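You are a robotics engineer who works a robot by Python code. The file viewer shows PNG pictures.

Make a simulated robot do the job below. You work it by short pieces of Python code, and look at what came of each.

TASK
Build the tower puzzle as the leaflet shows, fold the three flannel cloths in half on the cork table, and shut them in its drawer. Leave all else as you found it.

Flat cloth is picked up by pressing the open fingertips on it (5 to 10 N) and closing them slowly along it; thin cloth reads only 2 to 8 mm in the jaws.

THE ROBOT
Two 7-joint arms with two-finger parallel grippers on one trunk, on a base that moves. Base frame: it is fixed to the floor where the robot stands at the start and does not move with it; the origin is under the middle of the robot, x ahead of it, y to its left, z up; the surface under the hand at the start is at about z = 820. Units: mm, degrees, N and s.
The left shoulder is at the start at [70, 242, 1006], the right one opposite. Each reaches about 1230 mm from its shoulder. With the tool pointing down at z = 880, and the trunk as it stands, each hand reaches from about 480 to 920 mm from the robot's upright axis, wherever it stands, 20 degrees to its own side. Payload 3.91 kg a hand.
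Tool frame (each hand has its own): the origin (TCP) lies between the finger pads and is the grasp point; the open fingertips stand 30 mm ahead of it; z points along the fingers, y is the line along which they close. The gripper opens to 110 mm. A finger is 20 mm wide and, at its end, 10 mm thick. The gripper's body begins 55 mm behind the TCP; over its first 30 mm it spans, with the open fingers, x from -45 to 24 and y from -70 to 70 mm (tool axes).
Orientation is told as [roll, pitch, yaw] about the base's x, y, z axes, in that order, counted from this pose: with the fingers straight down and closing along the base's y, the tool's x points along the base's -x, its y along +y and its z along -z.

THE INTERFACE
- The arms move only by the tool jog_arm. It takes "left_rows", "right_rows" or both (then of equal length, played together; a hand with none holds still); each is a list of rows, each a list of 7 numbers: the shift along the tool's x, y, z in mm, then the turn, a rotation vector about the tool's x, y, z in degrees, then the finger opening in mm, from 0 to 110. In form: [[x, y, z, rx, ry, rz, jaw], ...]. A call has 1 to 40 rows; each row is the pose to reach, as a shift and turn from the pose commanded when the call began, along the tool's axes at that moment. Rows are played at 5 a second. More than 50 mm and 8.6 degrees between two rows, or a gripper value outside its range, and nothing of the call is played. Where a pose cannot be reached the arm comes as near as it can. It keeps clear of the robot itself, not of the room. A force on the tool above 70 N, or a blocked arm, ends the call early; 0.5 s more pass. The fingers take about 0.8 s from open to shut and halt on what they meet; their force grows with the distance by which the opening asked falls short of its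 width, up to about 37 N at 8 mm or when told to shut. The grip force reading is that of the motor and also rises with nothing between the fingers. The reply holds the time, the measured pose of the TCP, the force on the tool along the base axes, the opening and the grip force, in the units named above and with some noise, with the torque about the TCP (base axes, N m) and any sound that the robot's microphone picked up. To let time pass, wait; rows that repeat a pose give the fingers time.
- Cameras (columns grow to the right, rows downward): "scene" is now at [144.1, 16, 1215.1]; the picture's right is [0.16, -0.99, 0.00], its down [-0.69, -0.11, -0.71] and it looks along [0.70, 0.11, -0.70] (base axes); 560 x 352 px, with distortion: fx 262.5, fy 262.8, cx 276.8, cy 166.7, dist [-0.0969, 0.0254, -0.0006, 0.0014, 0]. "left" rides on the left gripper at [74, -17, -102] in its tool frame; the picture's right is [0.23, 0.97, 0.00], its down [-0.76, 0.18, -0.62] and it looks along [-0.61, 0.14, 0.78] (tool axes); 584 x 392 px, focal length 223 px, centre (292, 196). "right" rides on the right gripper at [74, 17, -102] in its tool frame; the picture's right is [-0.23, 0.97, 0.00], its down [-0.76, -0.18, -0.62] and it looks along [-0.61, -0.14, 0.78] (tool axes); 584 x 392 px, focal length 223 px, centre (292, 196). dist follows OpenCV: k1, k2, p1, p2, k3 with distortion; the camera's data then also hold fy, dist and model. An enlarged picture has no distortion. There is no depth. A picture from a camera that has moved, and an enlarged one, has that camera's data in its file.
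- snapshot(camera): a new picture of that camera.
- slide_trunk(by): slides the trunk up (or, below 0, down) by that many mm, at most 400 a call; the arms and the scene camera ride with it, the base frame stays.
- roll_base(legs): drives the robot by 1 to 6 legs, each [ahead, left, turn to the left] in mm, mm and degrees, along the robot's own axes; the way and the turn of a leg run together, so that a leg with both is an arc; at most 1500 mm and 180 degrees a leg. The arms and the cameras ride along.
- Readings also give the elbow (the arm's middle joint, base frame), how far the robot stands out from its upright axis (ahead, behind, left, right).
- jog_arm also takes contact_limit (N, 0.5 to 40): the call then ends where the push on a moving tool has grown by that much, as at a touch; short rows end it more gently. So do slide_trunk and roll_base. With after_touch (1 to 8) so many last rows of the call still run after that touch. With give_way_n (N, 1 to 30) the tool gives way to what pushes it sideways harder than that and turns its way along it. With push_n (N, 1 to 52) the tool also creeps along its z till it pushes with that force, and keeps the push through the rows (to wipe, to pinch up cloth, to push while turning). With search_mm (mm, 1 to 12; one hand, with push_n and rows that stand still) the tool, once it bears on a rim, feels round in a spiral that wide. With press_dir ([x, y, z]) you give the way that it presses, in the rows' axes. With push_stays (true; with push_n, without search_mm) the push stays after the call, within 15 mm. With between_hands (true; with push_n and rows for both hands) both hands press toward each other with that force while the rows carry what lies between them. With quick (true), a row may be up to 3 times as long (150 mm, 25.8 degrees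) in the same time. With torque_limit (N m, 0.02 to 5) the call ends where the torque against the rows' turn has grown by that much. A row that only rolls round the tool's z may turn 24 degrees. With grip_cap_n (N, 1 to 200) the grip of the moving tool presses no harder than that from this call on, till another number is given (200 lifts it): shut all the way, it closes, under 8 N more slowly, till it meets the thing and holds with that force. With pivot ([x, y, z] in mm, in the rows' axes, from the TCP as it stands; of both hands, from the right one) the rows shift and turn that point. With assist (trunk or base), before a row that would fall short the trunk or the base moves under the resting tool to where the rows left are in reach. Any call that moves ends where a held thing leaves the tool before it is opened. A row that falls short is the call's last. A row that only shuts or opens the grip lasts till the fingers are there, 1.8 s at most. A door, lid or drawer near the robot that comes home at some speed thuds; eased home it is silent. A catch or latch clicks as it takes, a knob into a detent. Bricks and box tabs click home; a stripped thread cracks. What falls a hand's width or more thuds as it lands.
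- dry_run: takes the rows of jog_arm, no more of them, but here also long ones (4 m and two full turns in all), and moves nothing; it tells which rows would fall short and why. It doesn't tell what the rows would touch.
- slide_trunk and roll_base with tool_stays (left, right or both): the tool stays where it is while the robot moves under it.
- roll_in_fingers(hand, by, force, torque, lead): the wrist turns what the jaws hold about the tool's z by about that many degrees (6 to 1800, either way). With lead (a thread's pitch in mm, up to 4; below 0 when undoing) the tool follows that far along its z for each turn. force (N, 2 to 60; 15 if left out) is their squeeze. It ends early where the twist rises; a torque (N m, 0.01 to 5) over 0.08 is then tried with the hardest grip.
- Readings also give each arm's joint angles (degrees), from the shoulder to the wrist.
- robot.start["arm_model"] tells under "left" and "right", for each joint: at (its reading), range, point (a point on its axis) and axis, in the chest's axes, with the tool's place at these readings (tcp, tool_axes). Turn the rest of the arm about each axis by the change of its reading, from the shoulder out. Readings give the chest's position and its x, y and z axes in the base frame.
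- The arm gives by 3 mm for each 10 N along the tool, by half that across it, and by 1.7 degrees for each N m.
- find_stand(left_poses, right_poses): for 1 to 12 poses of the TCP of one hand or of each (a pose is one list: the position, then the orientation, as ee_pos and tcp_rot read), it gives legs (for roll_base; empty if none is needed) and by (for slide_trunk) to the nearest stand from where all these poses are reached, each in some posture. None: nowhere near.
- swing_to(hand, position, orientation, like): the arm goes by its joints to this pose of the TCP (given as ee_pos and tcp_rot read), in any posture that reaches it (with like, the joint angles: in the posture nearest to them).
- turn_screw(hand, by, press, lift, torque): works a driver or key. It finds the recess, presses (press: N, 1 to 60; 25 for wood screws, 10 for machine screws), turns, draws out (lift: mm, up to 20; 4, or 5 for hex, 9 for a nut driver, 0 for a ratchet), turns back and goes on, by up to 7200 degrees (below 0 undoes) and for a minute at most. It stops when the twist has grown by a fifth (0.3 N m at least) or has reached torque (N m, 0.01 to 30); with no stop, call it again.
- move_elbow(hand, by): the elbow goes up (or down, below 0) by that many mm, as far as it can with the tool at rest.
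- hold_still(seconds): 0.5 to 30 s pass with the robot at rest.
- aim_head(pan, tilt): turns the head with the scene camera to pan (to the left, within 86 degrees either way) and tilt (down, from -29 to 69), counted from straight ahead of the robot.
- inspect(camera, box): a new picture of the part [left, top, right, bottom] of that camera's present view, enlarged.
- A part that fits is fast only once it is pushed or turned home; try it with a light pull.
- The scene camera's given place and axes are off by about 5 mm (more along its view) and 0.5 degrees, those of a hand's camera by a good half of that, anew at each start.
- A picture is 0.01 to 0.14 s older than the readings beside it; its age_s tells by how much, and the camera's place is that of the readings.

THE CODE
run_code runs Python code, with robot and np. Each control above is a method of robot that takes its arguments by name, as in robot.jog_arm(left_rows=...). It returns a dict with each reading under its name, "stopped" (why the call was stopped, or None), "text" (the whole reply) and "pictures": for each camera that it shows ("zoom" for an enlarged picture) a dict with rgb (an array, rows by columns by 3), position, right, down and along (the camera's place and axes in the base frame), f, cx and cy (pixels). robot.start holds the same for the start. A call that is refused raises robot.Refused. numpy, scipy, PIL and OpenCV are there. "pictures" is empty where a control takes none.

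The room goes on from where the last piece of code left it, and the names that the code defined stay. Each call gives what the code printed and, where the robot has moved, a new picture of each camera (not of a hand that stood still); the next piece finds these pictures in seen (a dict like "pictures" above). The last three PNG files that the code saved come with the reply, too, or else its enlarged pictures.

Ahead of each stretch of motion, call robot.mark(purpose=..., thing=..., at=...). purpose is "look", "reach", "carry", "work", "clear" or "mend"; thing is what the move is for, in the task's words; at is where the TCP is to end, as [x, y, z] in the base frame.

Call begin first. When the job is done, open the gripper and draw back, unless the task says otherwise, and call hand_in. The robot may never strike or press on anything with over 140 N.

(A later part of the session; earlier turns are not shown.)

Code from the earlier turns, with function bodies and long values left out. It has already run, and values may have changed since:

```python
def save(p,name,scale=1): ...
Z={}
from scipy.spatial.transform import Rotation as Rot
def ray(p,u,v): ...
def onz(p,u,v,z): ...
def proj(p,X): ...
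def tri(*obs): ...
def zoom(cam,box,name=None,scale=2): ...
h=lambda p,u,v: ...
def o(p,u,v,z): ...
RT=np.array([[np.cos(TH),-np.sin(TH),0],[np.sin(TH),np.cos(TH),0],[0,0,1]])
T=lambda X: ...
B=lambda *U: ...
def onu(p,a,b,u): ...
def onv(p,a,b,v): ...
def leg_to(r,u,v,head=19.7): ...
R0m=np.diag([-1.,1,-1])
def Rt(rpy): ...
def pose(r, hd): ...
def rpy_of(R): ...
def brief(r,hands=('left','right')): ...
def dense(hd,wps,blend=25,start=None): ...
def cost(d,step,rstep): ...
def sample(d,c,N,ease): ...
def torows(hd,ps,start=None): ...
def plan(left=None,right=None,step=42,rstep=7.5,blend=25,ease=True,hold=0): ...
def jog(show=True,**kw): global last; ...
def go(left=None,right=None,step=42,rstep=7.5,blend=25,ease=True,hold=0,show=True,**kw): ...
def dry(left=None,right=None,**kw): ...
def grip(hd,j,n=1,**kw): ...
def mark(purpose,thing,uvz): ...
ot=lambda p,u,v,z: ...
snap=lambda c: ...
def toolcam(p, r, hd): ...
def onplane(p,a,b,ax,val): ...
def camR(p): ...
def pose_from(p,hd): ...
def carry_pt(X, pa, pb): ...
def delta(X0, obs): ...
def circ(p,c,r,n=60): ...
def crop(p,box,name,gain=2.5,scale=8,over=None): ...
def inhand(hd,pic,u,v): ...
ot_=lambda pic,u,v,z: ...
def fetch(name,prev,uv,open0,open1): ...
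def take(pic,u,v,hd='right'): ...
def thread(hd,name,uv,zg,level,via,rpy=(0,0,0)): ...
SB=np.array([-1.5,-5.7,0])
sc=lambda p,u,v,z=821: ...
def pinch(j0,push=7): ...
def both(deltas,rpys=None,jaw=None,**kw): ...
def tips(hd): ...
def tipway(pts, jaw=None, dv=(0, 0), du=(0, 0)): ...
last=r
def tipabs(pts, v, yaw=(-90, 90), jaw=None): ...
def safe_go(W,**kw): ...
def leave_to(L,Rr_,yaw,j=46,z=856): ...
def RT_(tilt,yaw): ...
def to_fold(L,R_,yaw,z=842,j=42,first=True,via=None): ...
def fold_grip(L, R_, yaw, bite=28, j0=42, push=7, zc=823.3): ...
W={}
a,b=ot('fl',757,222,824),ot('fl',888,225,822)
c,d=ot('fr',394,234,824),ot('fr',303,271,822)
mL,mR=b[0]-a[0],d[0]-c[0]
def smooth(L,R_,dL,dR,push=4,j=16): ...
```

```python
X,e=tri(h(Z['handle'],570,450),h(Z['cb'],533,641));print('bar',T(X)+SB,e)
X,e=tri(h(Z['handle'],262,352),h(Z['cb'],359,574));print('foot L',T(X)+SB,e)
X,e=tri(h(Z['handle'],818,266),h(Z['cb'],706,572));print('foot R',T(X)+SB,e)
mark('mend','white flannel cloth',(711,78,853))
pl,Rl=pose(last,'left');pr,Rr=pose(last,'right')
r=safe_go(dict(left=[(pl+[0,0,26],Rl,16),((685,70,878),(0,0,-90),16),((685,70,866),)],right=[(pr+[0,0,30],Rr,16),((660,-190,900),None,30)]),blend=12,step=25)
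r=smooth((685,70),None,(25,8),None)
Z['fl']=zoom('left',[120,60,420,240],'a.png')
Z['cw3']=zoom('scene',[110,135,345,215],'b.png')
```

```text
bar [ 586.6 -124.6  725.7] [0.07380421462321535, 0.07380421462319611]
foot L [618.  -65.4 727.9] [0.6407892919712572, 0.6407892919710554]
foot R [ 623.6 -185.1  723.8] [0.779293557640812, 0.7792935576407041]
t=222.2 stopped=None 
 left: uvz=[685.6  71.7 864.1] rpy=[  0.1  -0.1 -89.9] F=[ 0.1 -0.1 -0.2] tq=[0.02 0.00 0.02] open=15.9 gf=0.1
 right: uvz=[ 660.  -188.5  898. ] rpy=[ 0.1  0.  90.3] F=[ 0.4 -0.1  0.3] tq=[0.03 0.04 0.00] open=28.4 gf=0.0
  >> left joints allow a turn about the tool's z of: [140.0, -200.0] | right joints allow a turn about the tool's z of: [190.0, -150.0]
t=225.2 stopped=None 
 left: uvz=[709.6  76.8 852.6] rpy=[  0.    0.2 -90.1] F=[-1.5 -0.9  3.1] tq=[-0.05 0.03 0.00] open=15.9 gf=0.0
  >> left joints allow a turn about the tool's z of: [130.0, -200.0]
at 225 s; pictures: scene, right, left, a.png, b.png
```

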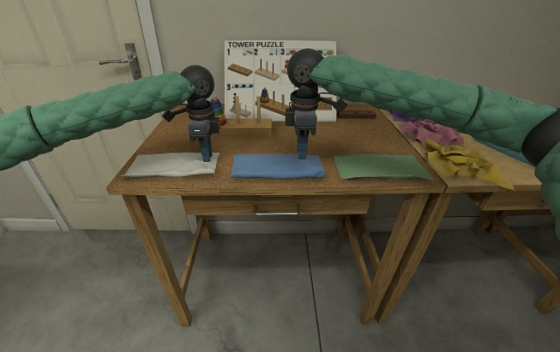

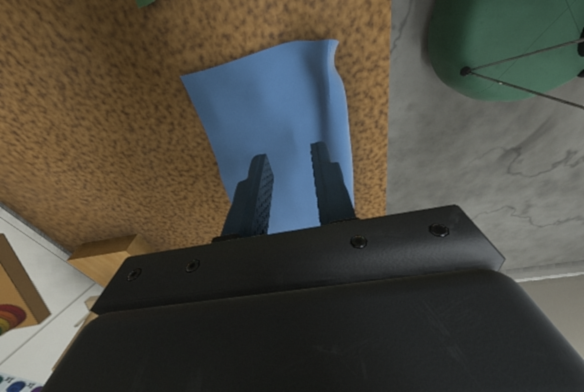

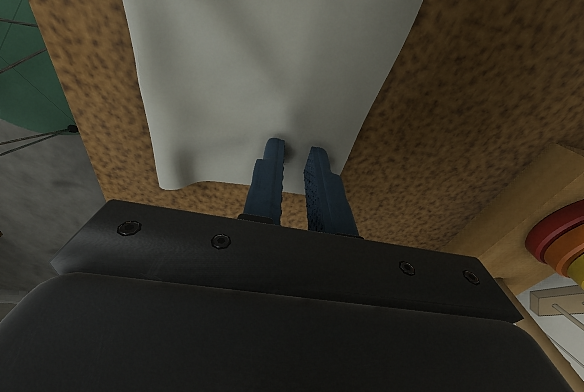

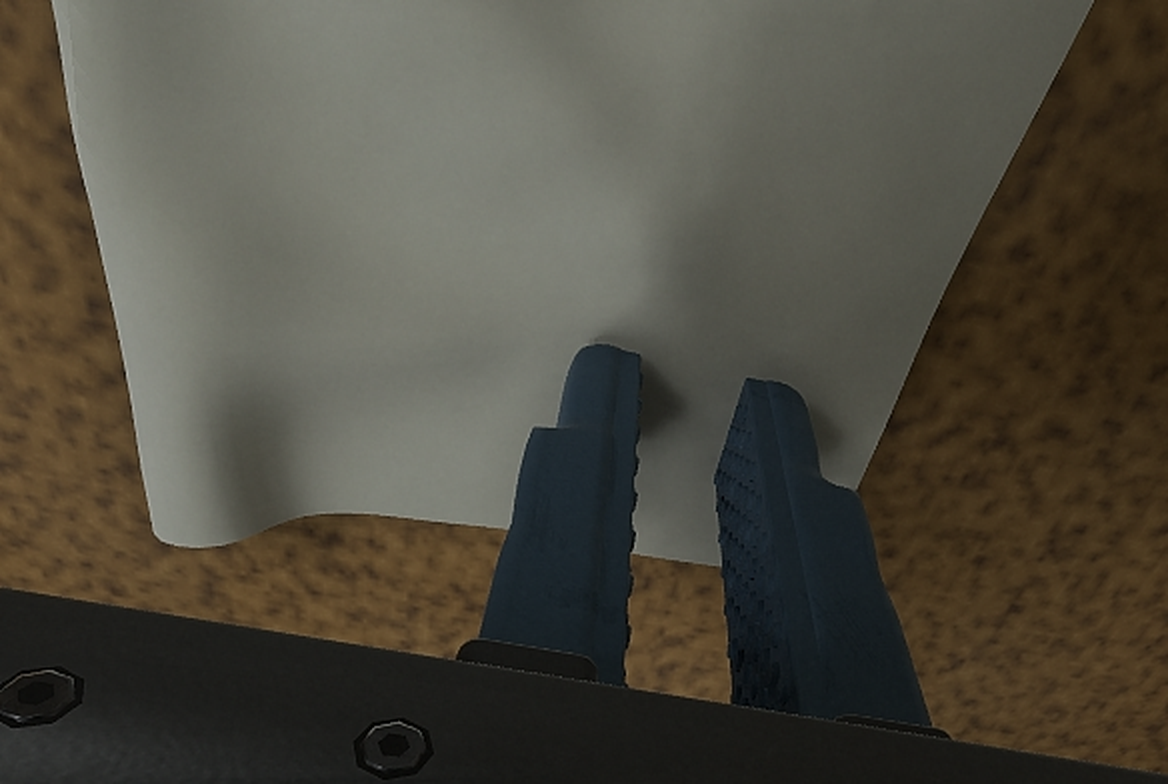

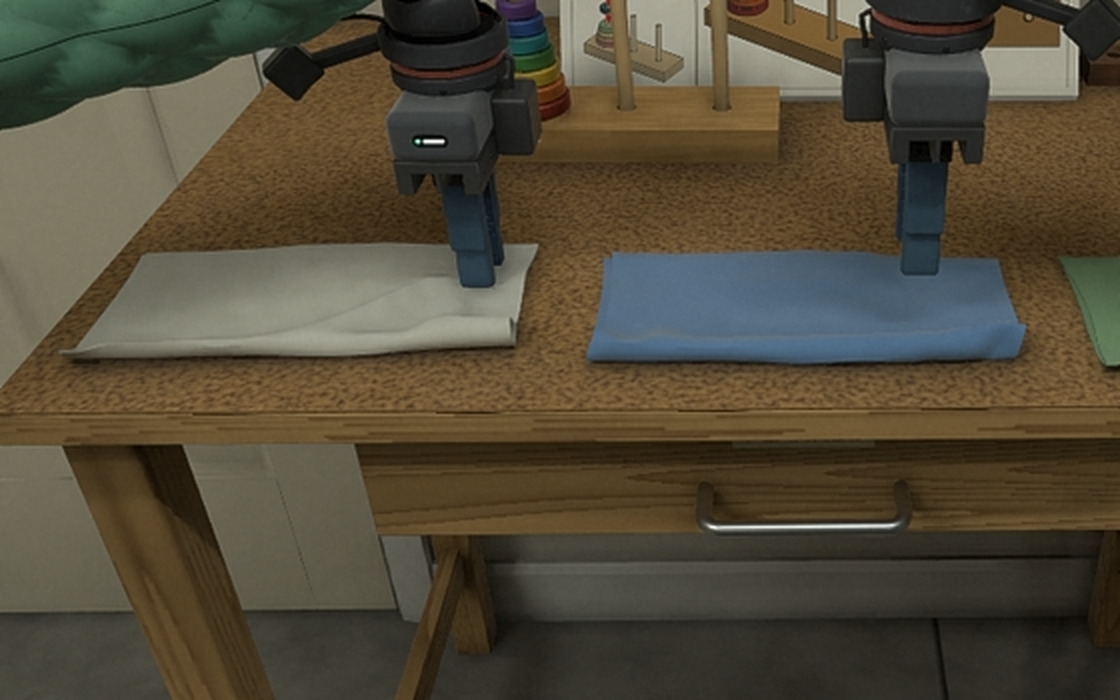

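```python
mark('clear','white flannel cloth',(580,77,943))
r=robot.slide_trunk(by=90);last=r
mark('reach','drawer handle',(530,-188,988))
r=robot.roll_base(legs=[leg_to(last,-220,-120)]);last=r;brief(r);print(T([*r['robot x, y, heading'][:2],0]),r['robot x, y, heading'])
Z['all']=zoom('scene',[130,120,430,230],'b.png')
Z['rh']=zoom('right',[150,40,450,240],'c.png')
```

```text
t=228.5 stopped=None 
 left: uvz=[576.5  80.2 942. ] rpy=[  0.2   0.2 -89.7] F=[ 0.1 -0.3  0.3] tq=[0.04 0.02 0.01] open=15.9 gf=0.1
 right: uvz=[ 528.  -186.7  989.2] rpy=[ 0.   0.  90.6] F=[ 0.5 -0.1  0.1] tq=[0.01 0.05 -0.01] open=28.4 gf=0.0
[-219.  -119.2    0. ] [-166.0, -186.0, 20.0]
at 229 s; pictures: scene, right, left, b.png, c.png
```

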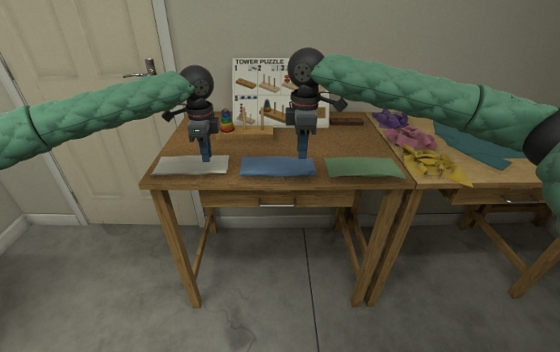

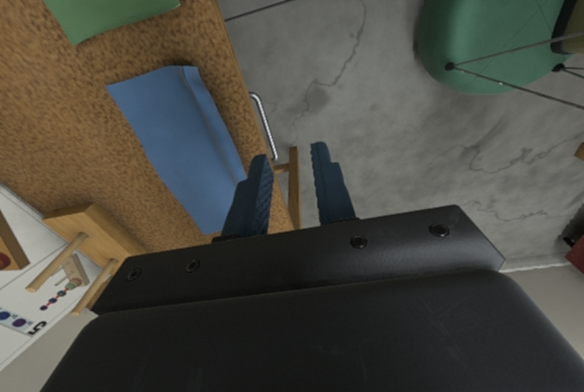

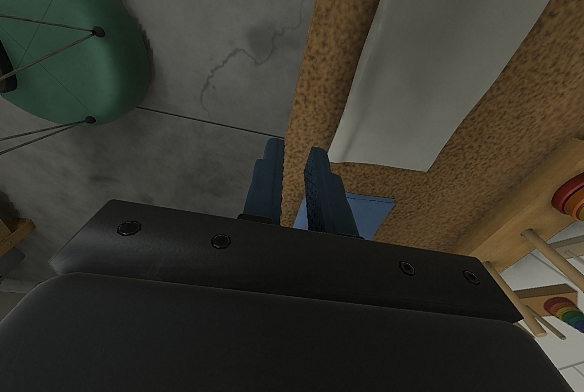

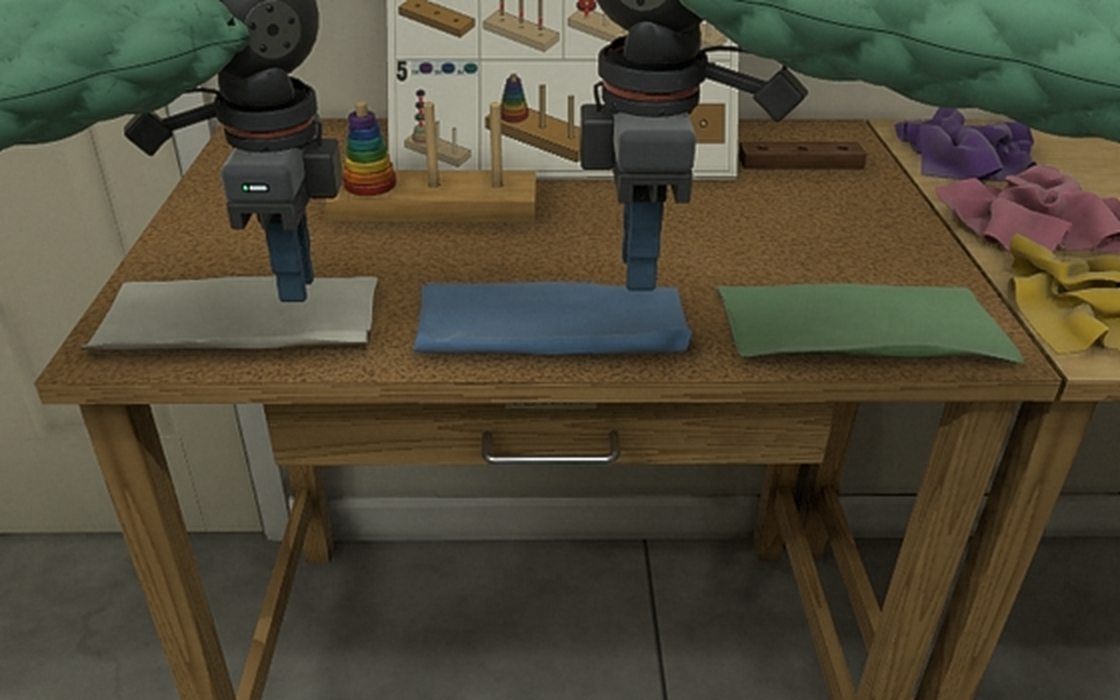

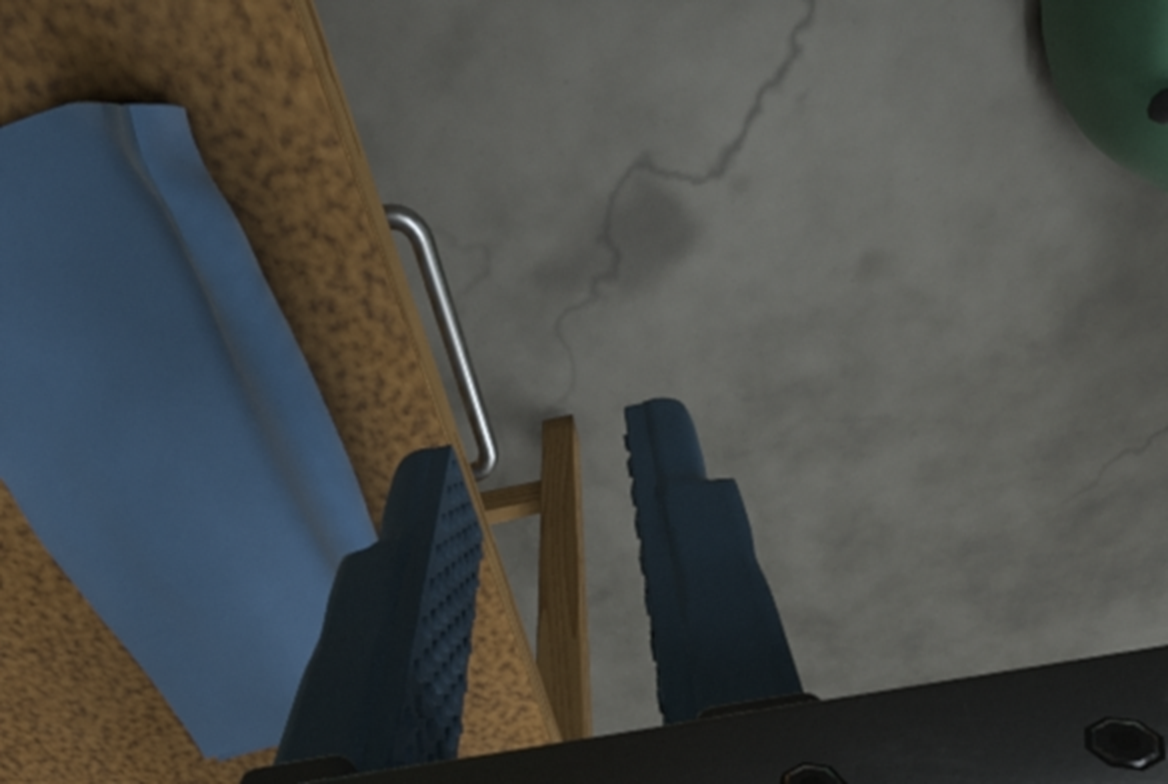

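```python
X,e=tri(h(Z['rh'],455,335),h(Z['all'],551,459));print('bar',T(X),e)
R70=RT_(70,90); bar=np.array([586.,-124,726])
pre=bar-(15+45)*R70[:,2]
print(robot.find_stand(right_poses=[[*B(bar-15*R70[:,2]-[d,0,0]),*Rot.from_matrix(RT@R70@R0m).as_euler('xyz',degrees=True)] for d in (0,150,320)])['text'])
mark('reach','drawer handle',bar-15*R70[:,2])
r=safe_go(dict(right=[((470,-140,850),RT_(40,90),36),(pre-25*R70[:,2],R70,36),(pre,R70,36)]),blend=30)
Z['rh']=zoom('right',[150,40,450,240],'c.png')
Z['hs']=zoom('scene',[230,170,330,232],'b.png')
```

```text
bar [ 586.3 -124.   722.5] [6.574025016025675, 6.574025016025748]
legs: []
by: 0.0
t=231.3 stopped=None 
 right: uvz=[ 531.2 -123.4  744.9] rpy=[-70.    0.2  89.9] F=[-2.7 -0.3 -1. ] tq=[0.00 -0.29 0.04] open=35.7 gf=0.1
  >> right joints allow a turn about the tool's z of: [240.0, -230.0]
at 231 s; pictures: scene, right, c.png, b.png
```

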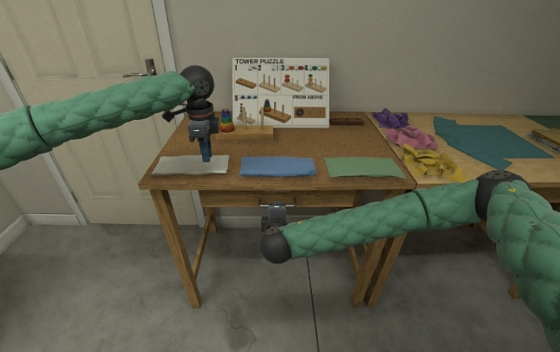

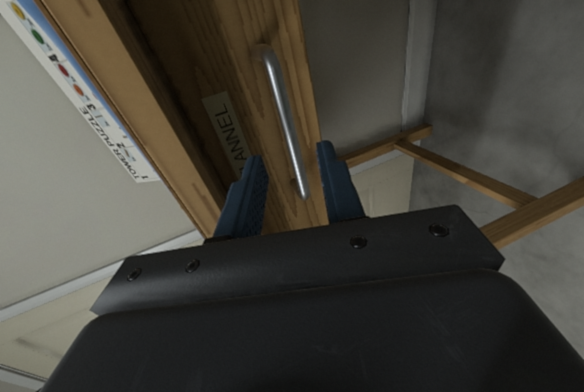

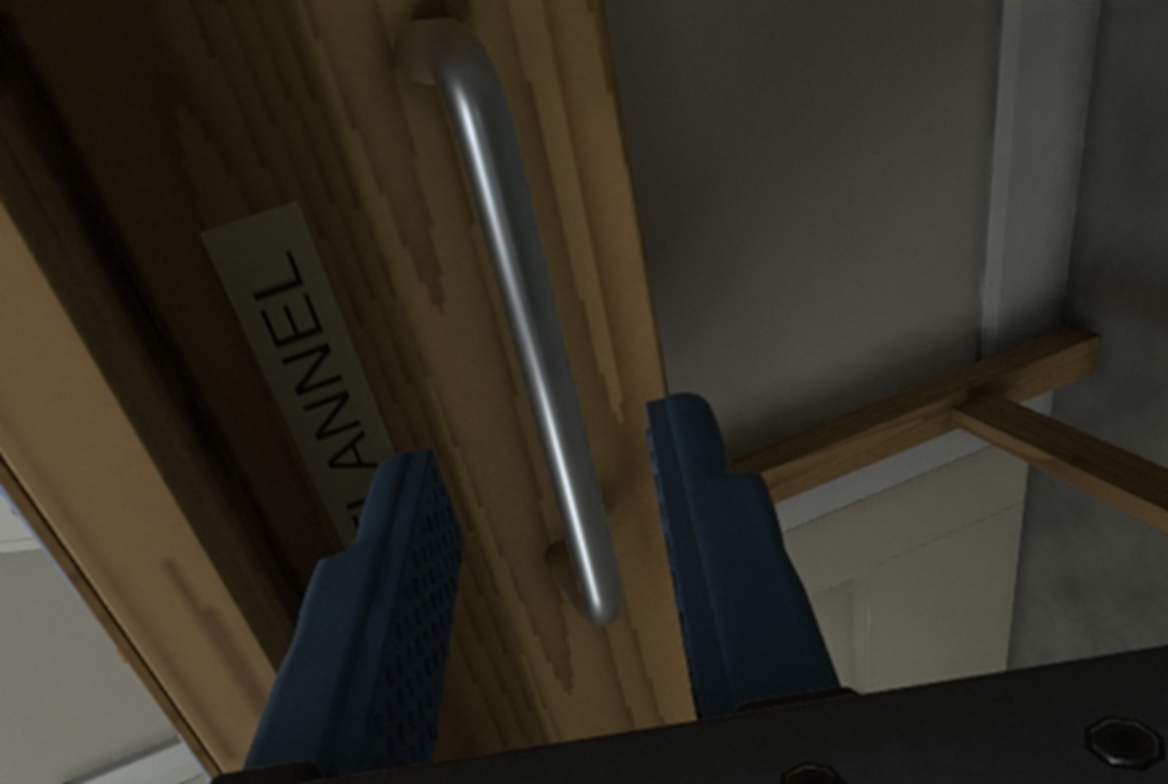

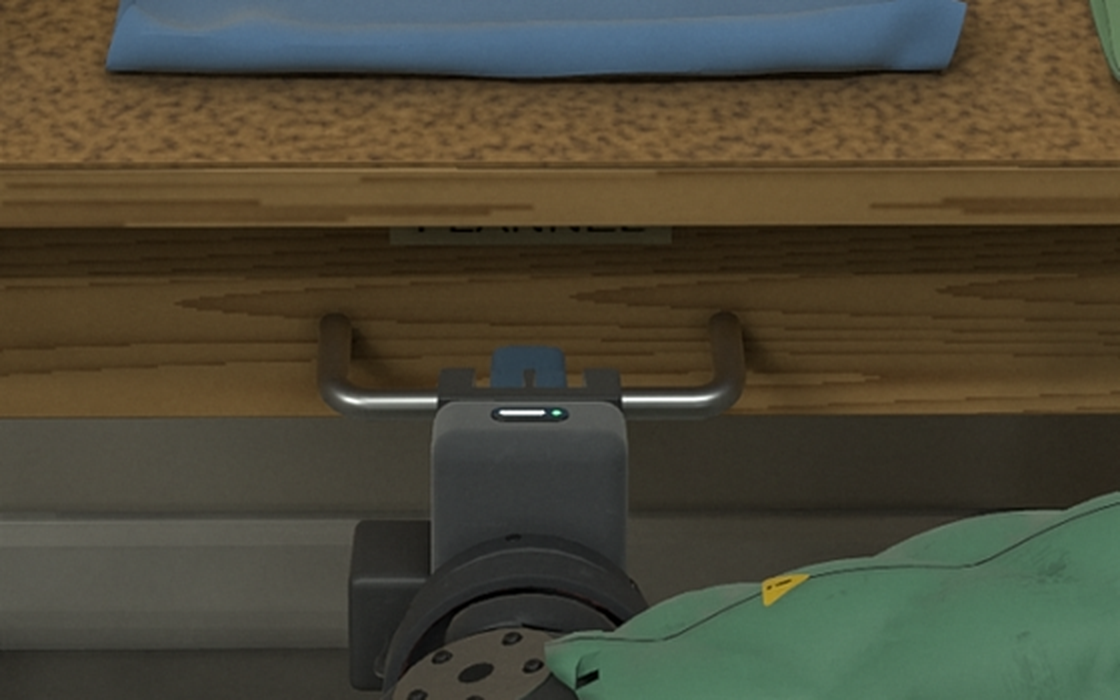

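```python
print([onu(Z['rh'],a/2,b/2,586) for a,b in ((478,95),(537,335),(597,595))])
print('front',[onu(Z['rh'],a/2,b/2,621) for a,b in ((425,48),(640,250),(130,230))])
zb=onu(Z['rh'],537/2,335/2,586)[2]; bar=np.array([586.,-124,zb])
r=go(right=[(bar-13*R70[:,2],R70,36)],step=20)
r=grip('right',0)
p,Rr=pose(last,'right'); Hd0=p.copy()
mark('work','drawer',p-[300,0,0])
r=go(right=[(p-[25,0,0],Rr)],step=5,ease=False,contact_limit=28)
```

```text
[array([ 586. , -177.1,  725.2]), array([ 586. , -136.6,  725.2]), array([586. , -73.5, 726.1])]
front [array([ 621. , -182.8,  724.3]), array([ 621. , -133.9,  688.1]), array([ 621. , -169.2,  788.1])]
t=232.6 stopped=None 
 right: uvz=[ 573.8 -125.1  730.6] rpy=[-70.   -0.2  89.9] F=[-2.4 -0.3 -0.6] tq=[-0.02 -0.23 0.04] open=35.7 gf=0.0
  >> right joints allow a turn about the tool's z of: [240.0, -220.0]
t=233.8 stopped=None 
 right: uvz=[ 573.5 -124.3  729.1] rpy=[-69.8   0.2  90. ] F=[-2.6  1.7 -3.2] tq=[-0.24 -0.24 -0.01] open=9.6 gf=37.5
  >> right joints allow a turn about the tool's z of: [240.0, -220.0]
t=235.5 stopped=None 
 right: uvz=[ 550.5 -124.6  729.2] rpy=[-69.7   0.2  90.1] F=[ 1.7  1.6 -4.4] tq=[-0.12 -0.10 0.43] open=9.6 gf=37.1
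  >> right joints allow a turn about the tool's z of: [240.0, -220.0]
at 236 s; pictures: scene, right
```

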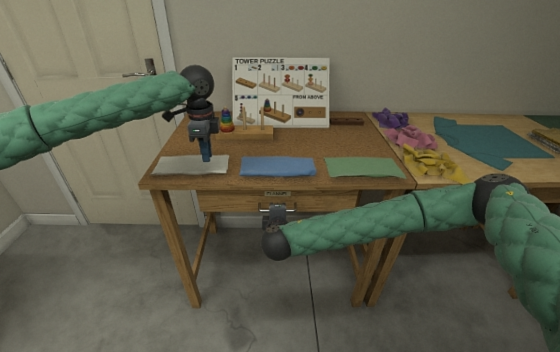

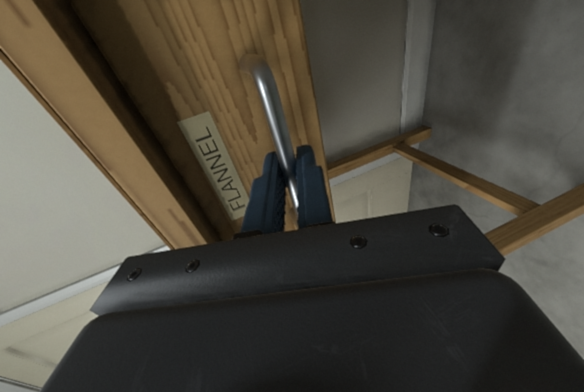

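```python
p,Rr=pose(last,'right')
r=go(right=[(p-[195,0,0.8],Rr)],step=18,give_way_n=8)
Z['dr']=zoom('scene',[165,165,395,310],'b.png')
```

```text
t=238.5 stopped=None 
 right: uvz=[ 355.3 -126.7  728.9] rpy=[-70.    0.3  89.7] F=[ 1.6 -6.2 -1.2] tq=[-0.28 -0.26 0.08] open=9.6 gf=37.0
  >> right joints allow a turn about the tool's z of: [230.0, -230.0]
at 239 s; pictures: scene, right, b.png
```

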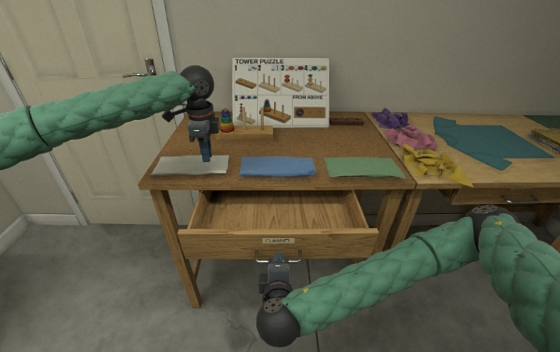

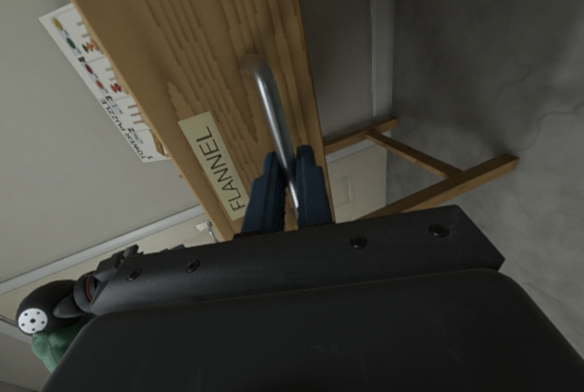

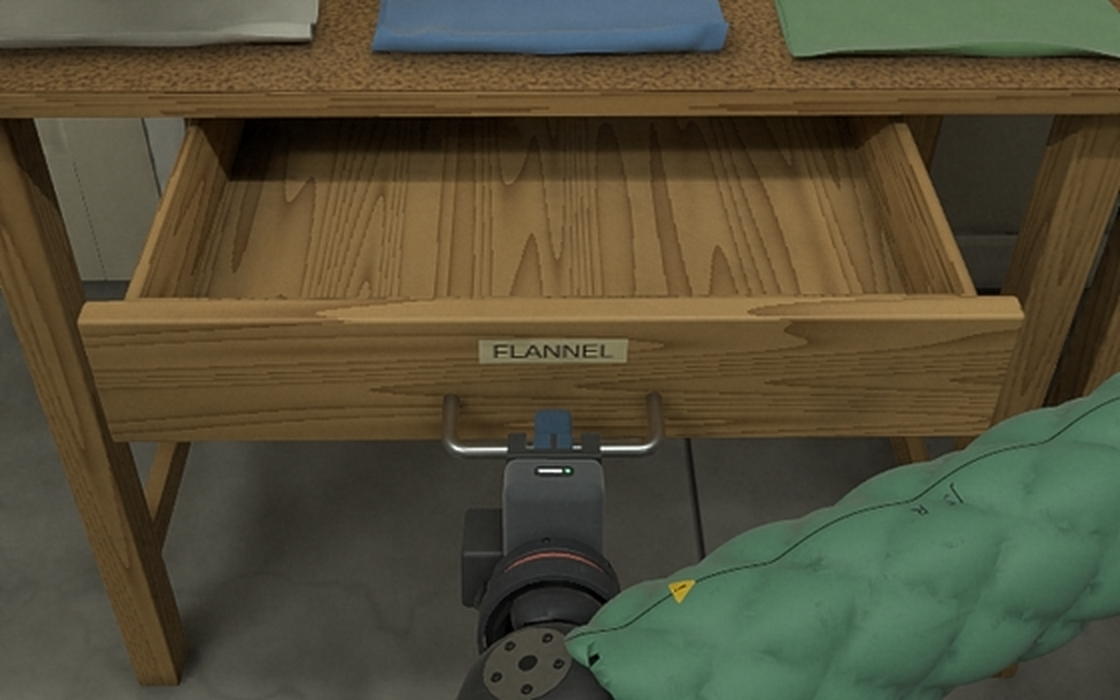

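```python
p,Rr=pose(last,'right')
r=go(right=[(p+[-10,-2,0],Rr),(p+[-92,-3.2,0],Rr)],step=5,ease=False,blend=1,contact_limit=14)
Z['dr']=zoom('scene',[150,165,410,328],'b.png')
print('travel',Hd0[0]-pose(last,'right')[0][0])
```

```text
t=242.7 stopped=None 
 right: uvz=[ 263.4 -127.8  728.9] rpy=[-69.9   0.3  89.9] F=[ 0.4  2.6 -2.7] tq=[-0.33 -0.21 -0.10] open=9.6 gf=36.7
  >> right joints allow a turn about the tool's z of: [230.0, -190.0]
travel 310.0243562348677
at 243 s; pictures: scene, right, b.png
```

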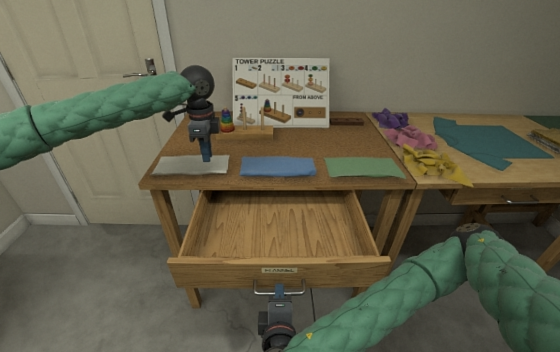

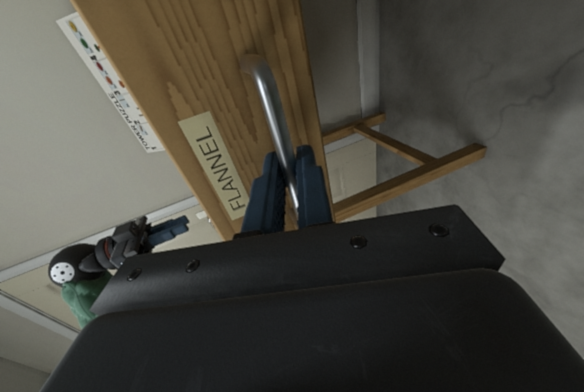

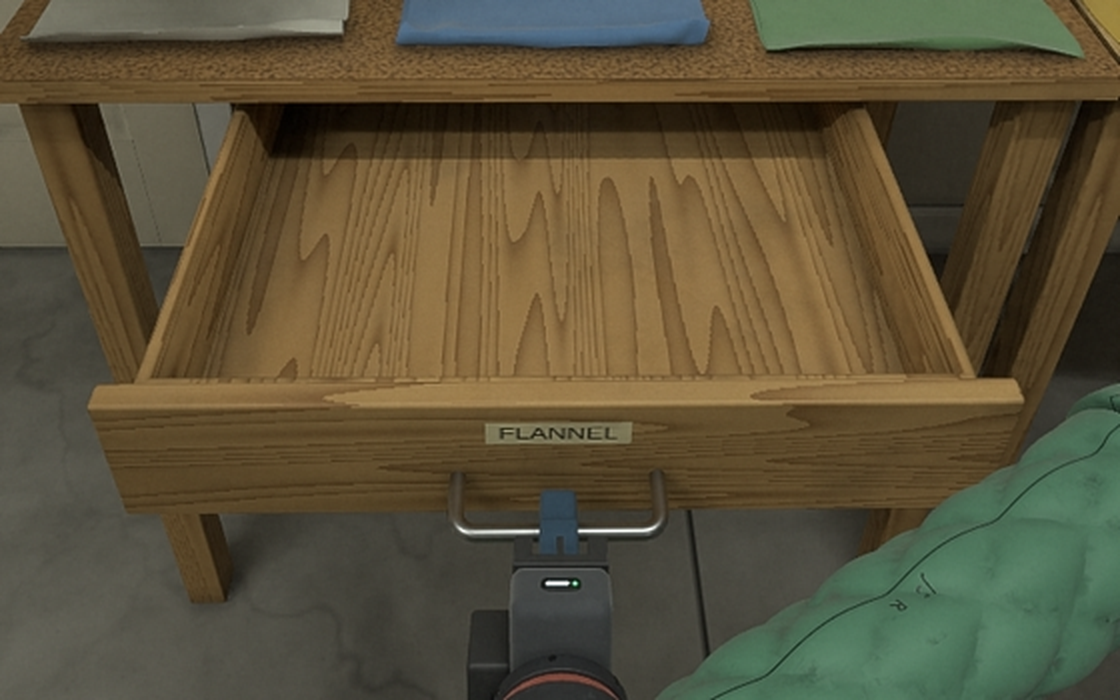

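```python
f=lambda a,b,u: onu(Z['dr'],a/2,b/2,u+1.5)+SB
print('front top',f(89,408,311),f(1023,402,311),'bottom',f(129,514,311),f(900,508,311),'bar',f(600,533,276))
for z in (770,778,785): print('wall top z',z,[sc('dr',*q,z) for q in ((150,380),(243,112),(958,376),(848,112))])
for z in (695,700,705): print('floor z',z,[sc('dr',*q,z) for q in ((204,378),(271,150),(893,376),(829,150))])
Z['w4']=zoom('scene',[145,145,240,190],'a.png');Z['b4']=zoom('scene',[230,145,325,190],'b.png');Z['g4']=zoom('scene',[317,145,412,190],'c.png')
```

```text
front top [311.  138.2 789.1] [ 311.  -389.4  798. ] bottom [311.  138.4 683.3] [ 311.  -339.6  693.5] bar [ 276.  -152.5  724.9]
wall top z 770 [array([344.3, 118. , 770. ]), array([598.8, 123.5, 770. ]), array([ 349.6, -371.1,  770. ]), array([ 601.5, -362.6,  770. ])]
wall top z 778 [array([338.3, 114.4, 778. ]), array([589. , 119.9, 778. ]), array([ 343.5, -367.5,  778. ]), array([ 591.7, -359.1,  778. ])]
wall top z 785 [array([333. , 111.3, 785. ]), array([580.5, 116.7, 785. ]), array([ 338.1, -364.3,  785. ]), array([ 583.1, -356. ,  785. ])]
floor z 695 [array([402.6, 114.6, 695. ]), array([638.4, 120.4, 695. ]), array([ 406.6, -360.5,  695. ]), array([ 641.1, -367. ,  695. ])]
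floor z 700 [array([398.8, 112.7, 700. ]), array([632.7, 118.5, 700. ]), array([ 402.8, -358.5,  700. ]), array([ 635.4, -365. ,  700. ])]
floor z 705 [array([395.1, 110.7, 705. ]), array([627.1, 116.5, 705. ]), array([ 398.9, -356.6,  705. ]), array([ 629.7, -363. ,  705. ])]
at 243 s; pictures: a.png, b.png, c.png
```

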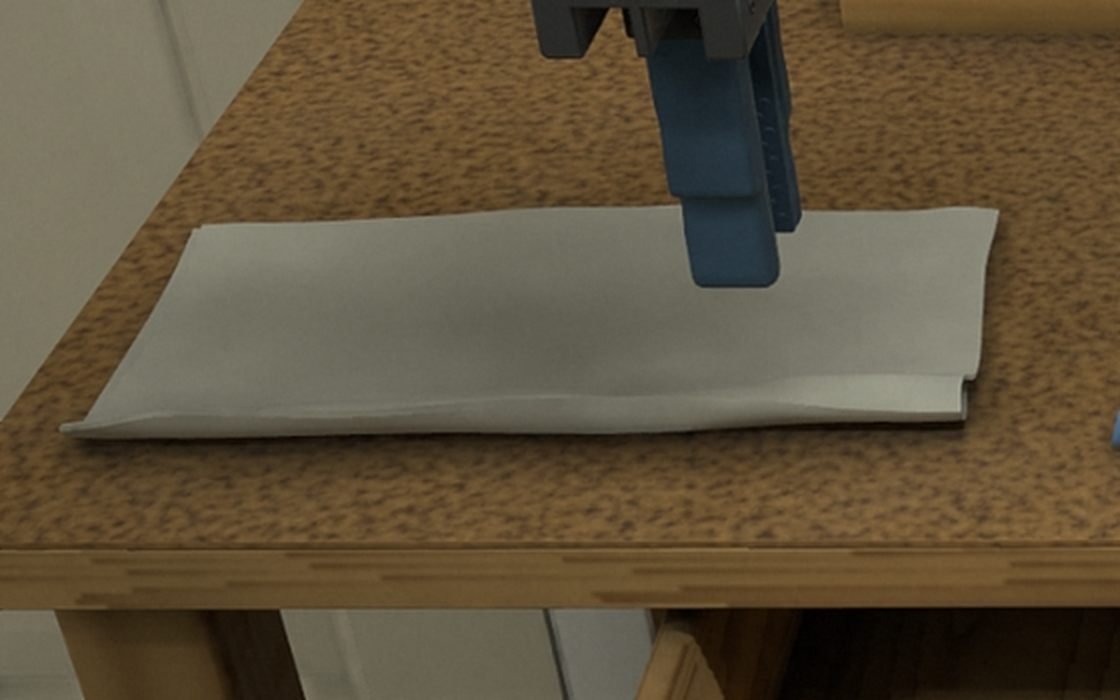

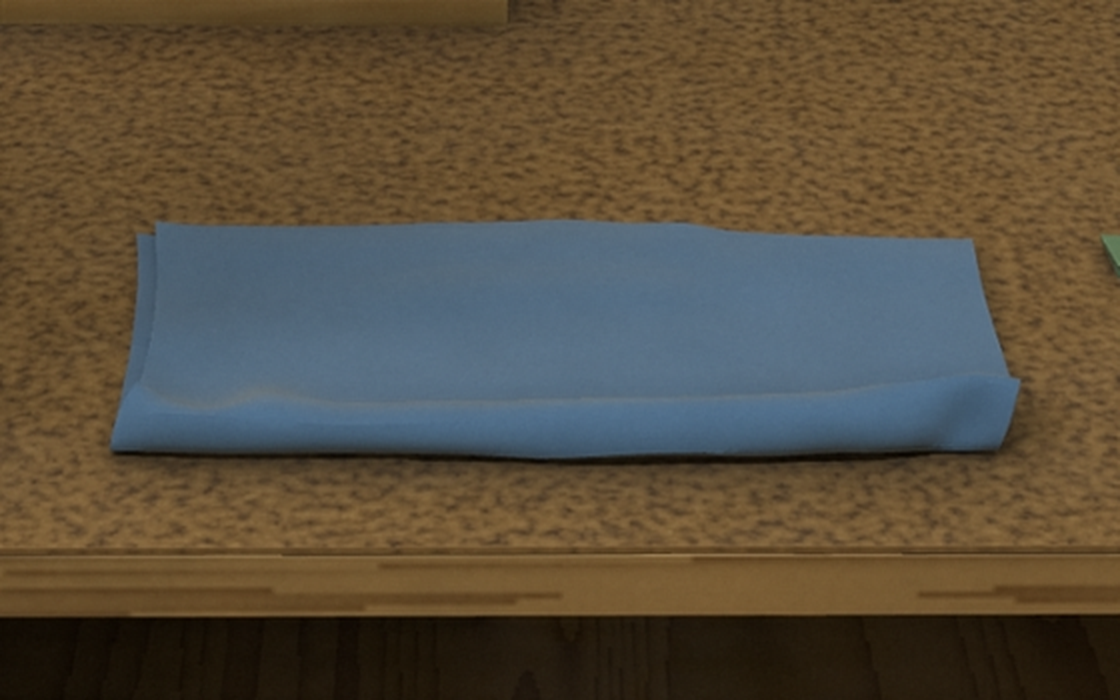

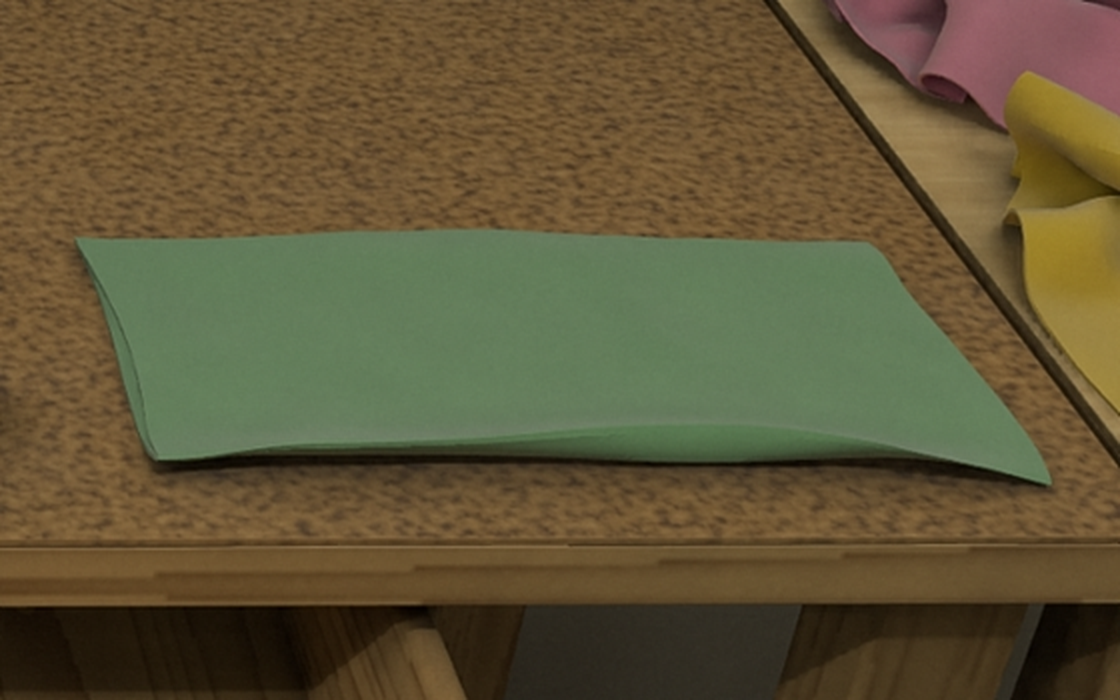

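```python
print('white far',[sc('w4',*q,824) for q in ((202,226),(300,222),(600,207),(900,211),(999,210))],'fold',[sc('w4',*q,823) for q in ((62,432),(160,437),(880,420),(965,420))])
print('blue far',[sc('b4',*q,824) for q in ((157,222),(240,226),(880,238),(972,240))],'fold',[sc('b4',*q,823) for q in ((111,451),(200,452),(900,452),(1000,450))])
print('green far',[sc('g4',*q,824) for q in ((76,238),(160,239),(790,241),(870,243))],'fold',[sc('g4',*q,823) for q in ((158,461),(240,458),(960,463),(1051,486))])
p,Rr=pose(last,'right')
mark('work','drawer',p-[35,0,0])
r=go(right=[(p+[-35,-1.2,0.5],Rr)],step=5,ease=False,contact_limit=14)
Hd1=pose(last,'right')[0];print('travel',Hd0[0]-Hd1[0])
mark('clear','drawer handle',Hd1-[45,0,-15])
r=grip('right',36,show=False)
p,Rr=pose(last,'right')
W=dict(right=[(p-42*Rr[:,2],Rr,36),((215,-120,850),RT_(45,90),40),((420,-20,905),RT_(12,91),40),((612,72,900),RT_(0,91.5),40),((618,72,875),)],
       left=[((606,268,900),RT_(0,-88.5),40),((610,268,875),)])
mark('reach','white flannel cloth',(610,268,875))
r=safe_go(W,blend=30)
Z['fl']=zoom('left',[200,60,470,240],'a.png');Z['fr']=zoom('right',[120,60,390,240],'c.png')
```

```text
white far [array([734. , 299.8, 824. ]), array([736.6, 269.8, 824. ]), array([746.3, 177.8, 824. ]), array([744.5,  82.1, 824. ]), array([745.3,  50.8, 824. ])] fold [array([623.5, 298.1, 823. ]), array([621.3, 269.3, 823. ]), array([630.8,  67.2, 823. ]), array([630.9,  42.9, 823. ])]
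blue far [array([736.4,  -0.4, 824. ]), array([734.2, -25.9, 824. ]), array([ 728.5, -220. ,  824. ]), array([ 727.5, -247.7,  824. ])] fold [array([618.2,  -0.8, 823. ]), array([617.8, -25.2, 823. ]), array([ 619. , -216.2,  823. ]), array([ 620.1, -243.6,  823. ])]
green far [array([ 730.4, -287.7,  824. ]), array([ 729.9, -313.7,  824. ]), array([ 730. , -509.8,  824. ]), array([ 728.9, -534.2,  824. ])] fold [array([ 613.4, -293.7,  823. ]), array([ 615. , -316.8,  823. ]), array([ 613.8, -517.5,  823. ]), array([ 603.1, -538.4,  823. ])]
t=244.7 stopped=None 
 right: uvz=[ 228.4 -128.2  728.8] rpy=[-69.9   0.3  90. ] F=[ 1.   5.9 -3.4] tq=[-0.30 -0.23 0.17] open=9.6 gf=36.5
  >> right joints allow a turn about the tool's z of: [230.0, -170.0]
travel 345.11129931194534
NOT RUN: right hand would fall short: row 2, 3, 4, 5, 6, 7, 8, 9, 10, 11, 12, 13, 14, 15, 16, 17 (row 2: joint 4, 6 at its end (1 is at the shoulder); short by 19.0 mm and 3.0 degrees; the last pose is in reach with the trunk moved by 200.0 mm; with assist the robot looks for a place from which the rows are in reach)
Traceback (most recent call last):
  File "code80", line 14, in <module>
    r=safe_go(W,blend=30)
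  File "code60", line 14, in safe_go
    if 'every row is in reach' not in t: print('NOT RUN:',t); raise SystemExit
                                                              ^^^^^^^^^^^^^^^^
SystemExit
at 247 s; pictures: scene, right
```

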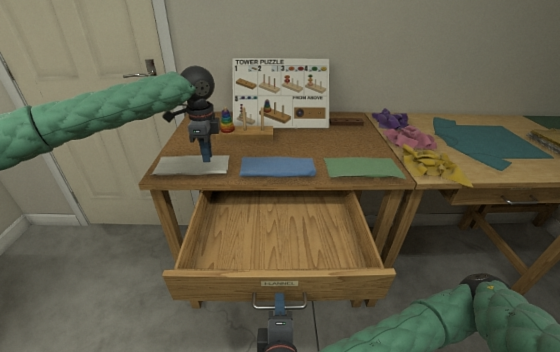

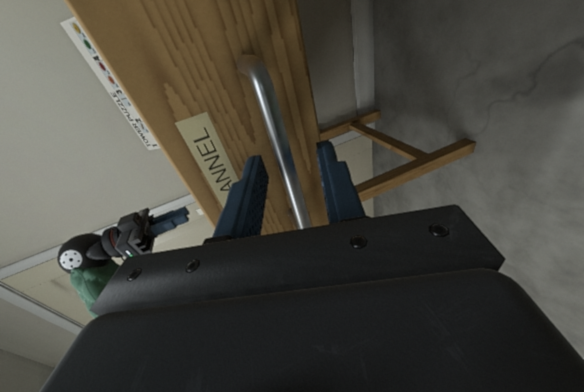

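```python
p,Rr=pose(last,'right');print(p,last['right_joint angles'],T(last['right_elbow']))
LW=[((606,268,900),RT_(0,-88.5),40),((610,268,875),)]
tail=[((420,30,905),RT_(8,91),40),((612,72,900),RT_(0,91.5),40),((618,72,875),)]
cands={'a':[((200,-100,739),RT_(66,90),36),((205,-50,790),RT_(45,90),40),((250,-10,865),RT_(20,90),40)],
       'b':[((201,-105,740),RT_(60,90),36),((215,-70,795),RT_(30,90),40),((265,-30,865),RT_(10,90),40)]}
for k,c in cands.items():
    print(k,robot.dry_run(**plan(left=LW,right=c+tail,blend=14))['text'])
```

```text
[ 228.2 -128.   727.4] [49.5, 29.7, -104.8, 141.0, -30.3, -114.2, 1.3] [ 217.4 -597.2  764. ]
a right hand would fall short: row 6, 7, 8, 9, 10, 11, 12, 13, 14, 15, 16, 17, 18 (row 6: the arm would meet the robot's body; short by 30.0 mm and 8.0 degrees; the last pose is in reach with the trunk moved by 200.0 mm; with assist the robot looks for a place from which the rows are in reach)
b right hand would fall short: row 6, 7, 8, 9, 10, 11, 12, 13, 14, 15, 16, 17, 18, 19 (row 6: the arm would meet the robot's body; short by 15.0 mm and 6.0 degrees; the last pose is in reach with the trunk moved by 200.0 mm; with assist the robot looks for a place from which the rows are in reach)
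at 247 s; pictures: scene
```

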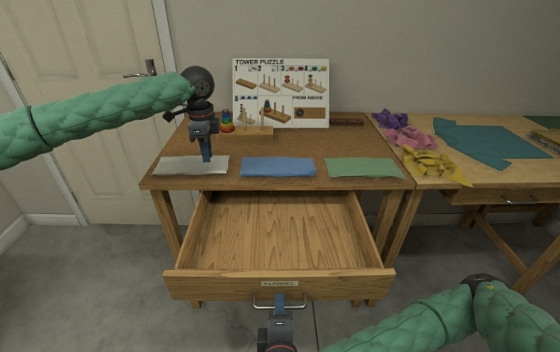

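```python
def tp(u,v,z,th,y,j): 
    R2=RT_(th,y); return (np.array([u,v,z])-30*R2[:,2],R2,j)
tail=[((420,-20,905),RT_(4,91),40),((612,72,900),RT_(0,91.5),40),((618,72,875),)]
cands={'c':[tp(228,-122,728,62,90,36),tp(226,-118,760,35,90,36),tp(232,-110,830,10,90,40),tp(280,-85,865,5,90,40)],
       'd':[tp(228,-128,728,58,90,36),tp(226,-128,750,25,90,36),tp(235,-125,830,0,90,40),tp(280,-100,865,0,90,40)]}
for k,c in cands.items():
    print(k,robot.dry_run(**plan(left=LW,right=c+tail,blend=10))['text'])
```

```text
c right hand would fall short: row 2, 3, 4, 5, 6, 7, 8, 9, 10, 11, 12, 13, 14, 15, 16, 17, 18, 19, 20, 21 (row 2: joint 4, 6 at its end (1 is at the shoulder); short by 10.0 mm and 4.0 degrees; the last pose is in reach with the trunk moved by 200.0 mm; with assist the robot looks for a place from which the rows are in reach)
d right hand would fall short: row 2, 3, 4, 5, 6, 7, 8, 9, 10, 11, 12, 13, 14, 15, 16, 17, 18, 19, 20, 21, 22 (row 2: joint 4, 6 at its end (1 is at the shoulder); short by 9.0 mm and 4.0 degrees; the last pose is in reach with the trunk moved by 200.0 mm; with assist the robot looks for a place from which the rows are in reach)
at 247 s; pictures: scene
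```

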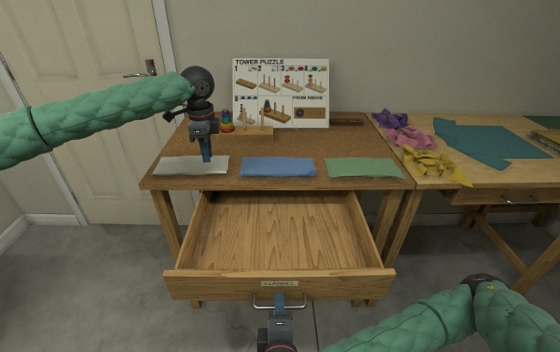

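```python
import itertools
ok=[]
for v1,th1,v2,th2,yaw in itertools.product((-105,-95),(58,),(-100,-85,-70),(25,5),(90,105)):
    c=[tp(229,v1,727,th1,90,36),tp(229,v2,760,th2,yaw,36),tp(245,v2,828,0,yaw,40),tp(300,v2+15,865,0,yaw,40)]
    t=robot.dry_run(**plan(left=LW,right=c+tail,blend=10))['text']
    print(v1,th1,v2,th2,yaw,t[:25] if 'every' in t else t[t.find('('):][:90])
```

```text
-105 58 -100 25 90 (row 3: joint 4, 6 at its end (1 is at the shoulder); short by 5.0 mm and 4.0 degrees; the
-105 58 -100 25 105 (row 3: joint 4, 6 at its end (1 is at the shoulder); short by 6.0 mm and 4.0 degrees; the
-105 58 -100 5 90 (row 3: joint 4, 6 at its end (1 is at the shoulder); short by 3.0 mm and 3.0 degrees; the
-105 58 -100 5 105 (row 3: joint 4, 6 at its end (1 is at the shoulder); short by 4.0 mm and 4.0 degrees; the
-105 58 -85 25 90 (row 3: joint 4, 6 at its end (1 is at the shoulder); short by 5.0 mm and 3.0 degrees; the
-105 58 -85 25 105 (row 3: joint 4, 6 at its end (1 is at the shoulder); short by 5.0 mm and 4.0 degrees; the
-105 58 -85 5 90 (row 4: joint 4, 6 at its end (1 is at the shoulder); short by 8.0 mm and 7.0 degrees; the
-105 58 -85 5 105 (row 3: joint 4, 6 at its end (1 is at the shoulder); short by 4.0 mm and 3.0 degrees; the
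-105 58 -70 25 90 (row 6: the arm would meet the robot's body; short by 8.0 mm and 5.0 degrees; the last pos
-105 58 -70 25 105 (row 4: joint 4, 6 at its end (1 is at the shoulder); short by 12.0 mm and 7.0 degrees; th
-105 58 -70 5 90 (row 6: the arm would meet the robot's body; short by 4.0 mm and 3.0 degrees; the last pos
-105 58 -70 5 105 (row 4: joint 4, 6 at its end (1 is at the shoulder); short by 8.0 mm and 7.0 degrees; the
-95 58 -100 25 90 (row 4: joint 4, 6 at its end (1 is at the shoulder); short by 9.0 mm and 6.0 degrees; the
-95 58 -100 25 105 (row 4: joint 4, 6 at its end (1 is at the shoulder); short by 10.0 mm and 7.0 degrees; th
-95 58 -100 5 90 (row 7: the arm would meet the robot's body; short by 8.0 mm and 8.0 degrees; the last pos
-95 58 -100 5 105 (row 4: joint 4, 6 at its end (1 is at the shoulder); short by 5.0 mm and 4.0 degrees; the
-95 58 -85 25 90 (row 6: the arm would meet the robot's body; short by 7.0 mm and 5.0 degrees; the last pos
-95 58 -85 25 105 (row 4: joint 4, 6 at its end (1 is at the shoulder); short by 5.0 mm and 4.0 degrees; the
-95 58 -85 5 90 (row 6: the arm would meet the robot's body; short by 3.0 mm and 3.0 degrees; the last pos
-95 58 -85 5 105 (row 7: the arm would meet the robot's body; short by 7.0 mm and 7.0 degrees; the last pos
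-95 58 -70 25 90 (row 6: the arm would meet the robot's body; short by 7.0 mm and 5.0 degrees; the last pos
-95 58 -70 25 105 (row 7: the arm would meet the robot's body; short by 12.0 mm and 8.0 degrees; the last po
-95 58 -70 5 90 (row 6: the arm would meet the robot's body; short by 4.0 mm and 3.0 degrees; the last pos
-95 58 -70 5 105 (row 7: the arm would meet the robot's body; short by 8.0 mm and 7.0 degrees; the last pos
at 247 s; pictures: scene
```

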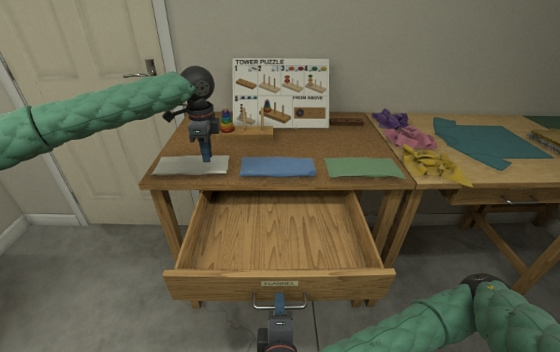

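```python
mark('clear','drawer handle',(168,-128,727))
r=robot.roll_base(legs=[[-60,0,0]]);last=r;brief(r)
p,Rr=pose(last,'right')
tail=[((420,-20,905),RT_(4,91),40),((612,72,900),RT_(0,91.5),40),((618,72,875),)]
cands={'a':[tp(218,-122,745,45,90,36),tp(232,-118,825,12,90,40),tp(290,-95,865,5,90,40)],
       'b':[tp(222,-120,735,55,90,36),tp(228,-110,770,25,90,36),tp(245,-100,830,5,90,40),tp(300,-85,865,0,90,40)]}
for k,c in cands.items():
    print(k,robot.dry_run(**plan(left=LW,right=c+tail,blend=15))['text'])
```

```text
t=249.0 stopped=None 
 left: uvz=[518.1  79.7 940.3] rpy=[  0.    0.2 -89.7] F=[-0.3  0.4 -0.7] tq=[-0.04 -0.05 0.01] open=15.9 gf=0.2
 right: uvz=[ 168.3 -128.5  727.4] rpy=[-69.7   0.   90. ] F=[-2.4 -0.4 -1. ] tq=[-0.00 -0.28 0.04] open=35.7 gf=0.1
a every row is in reach
b every row is in reach
at 249 s; pictures: scene, right, left
```

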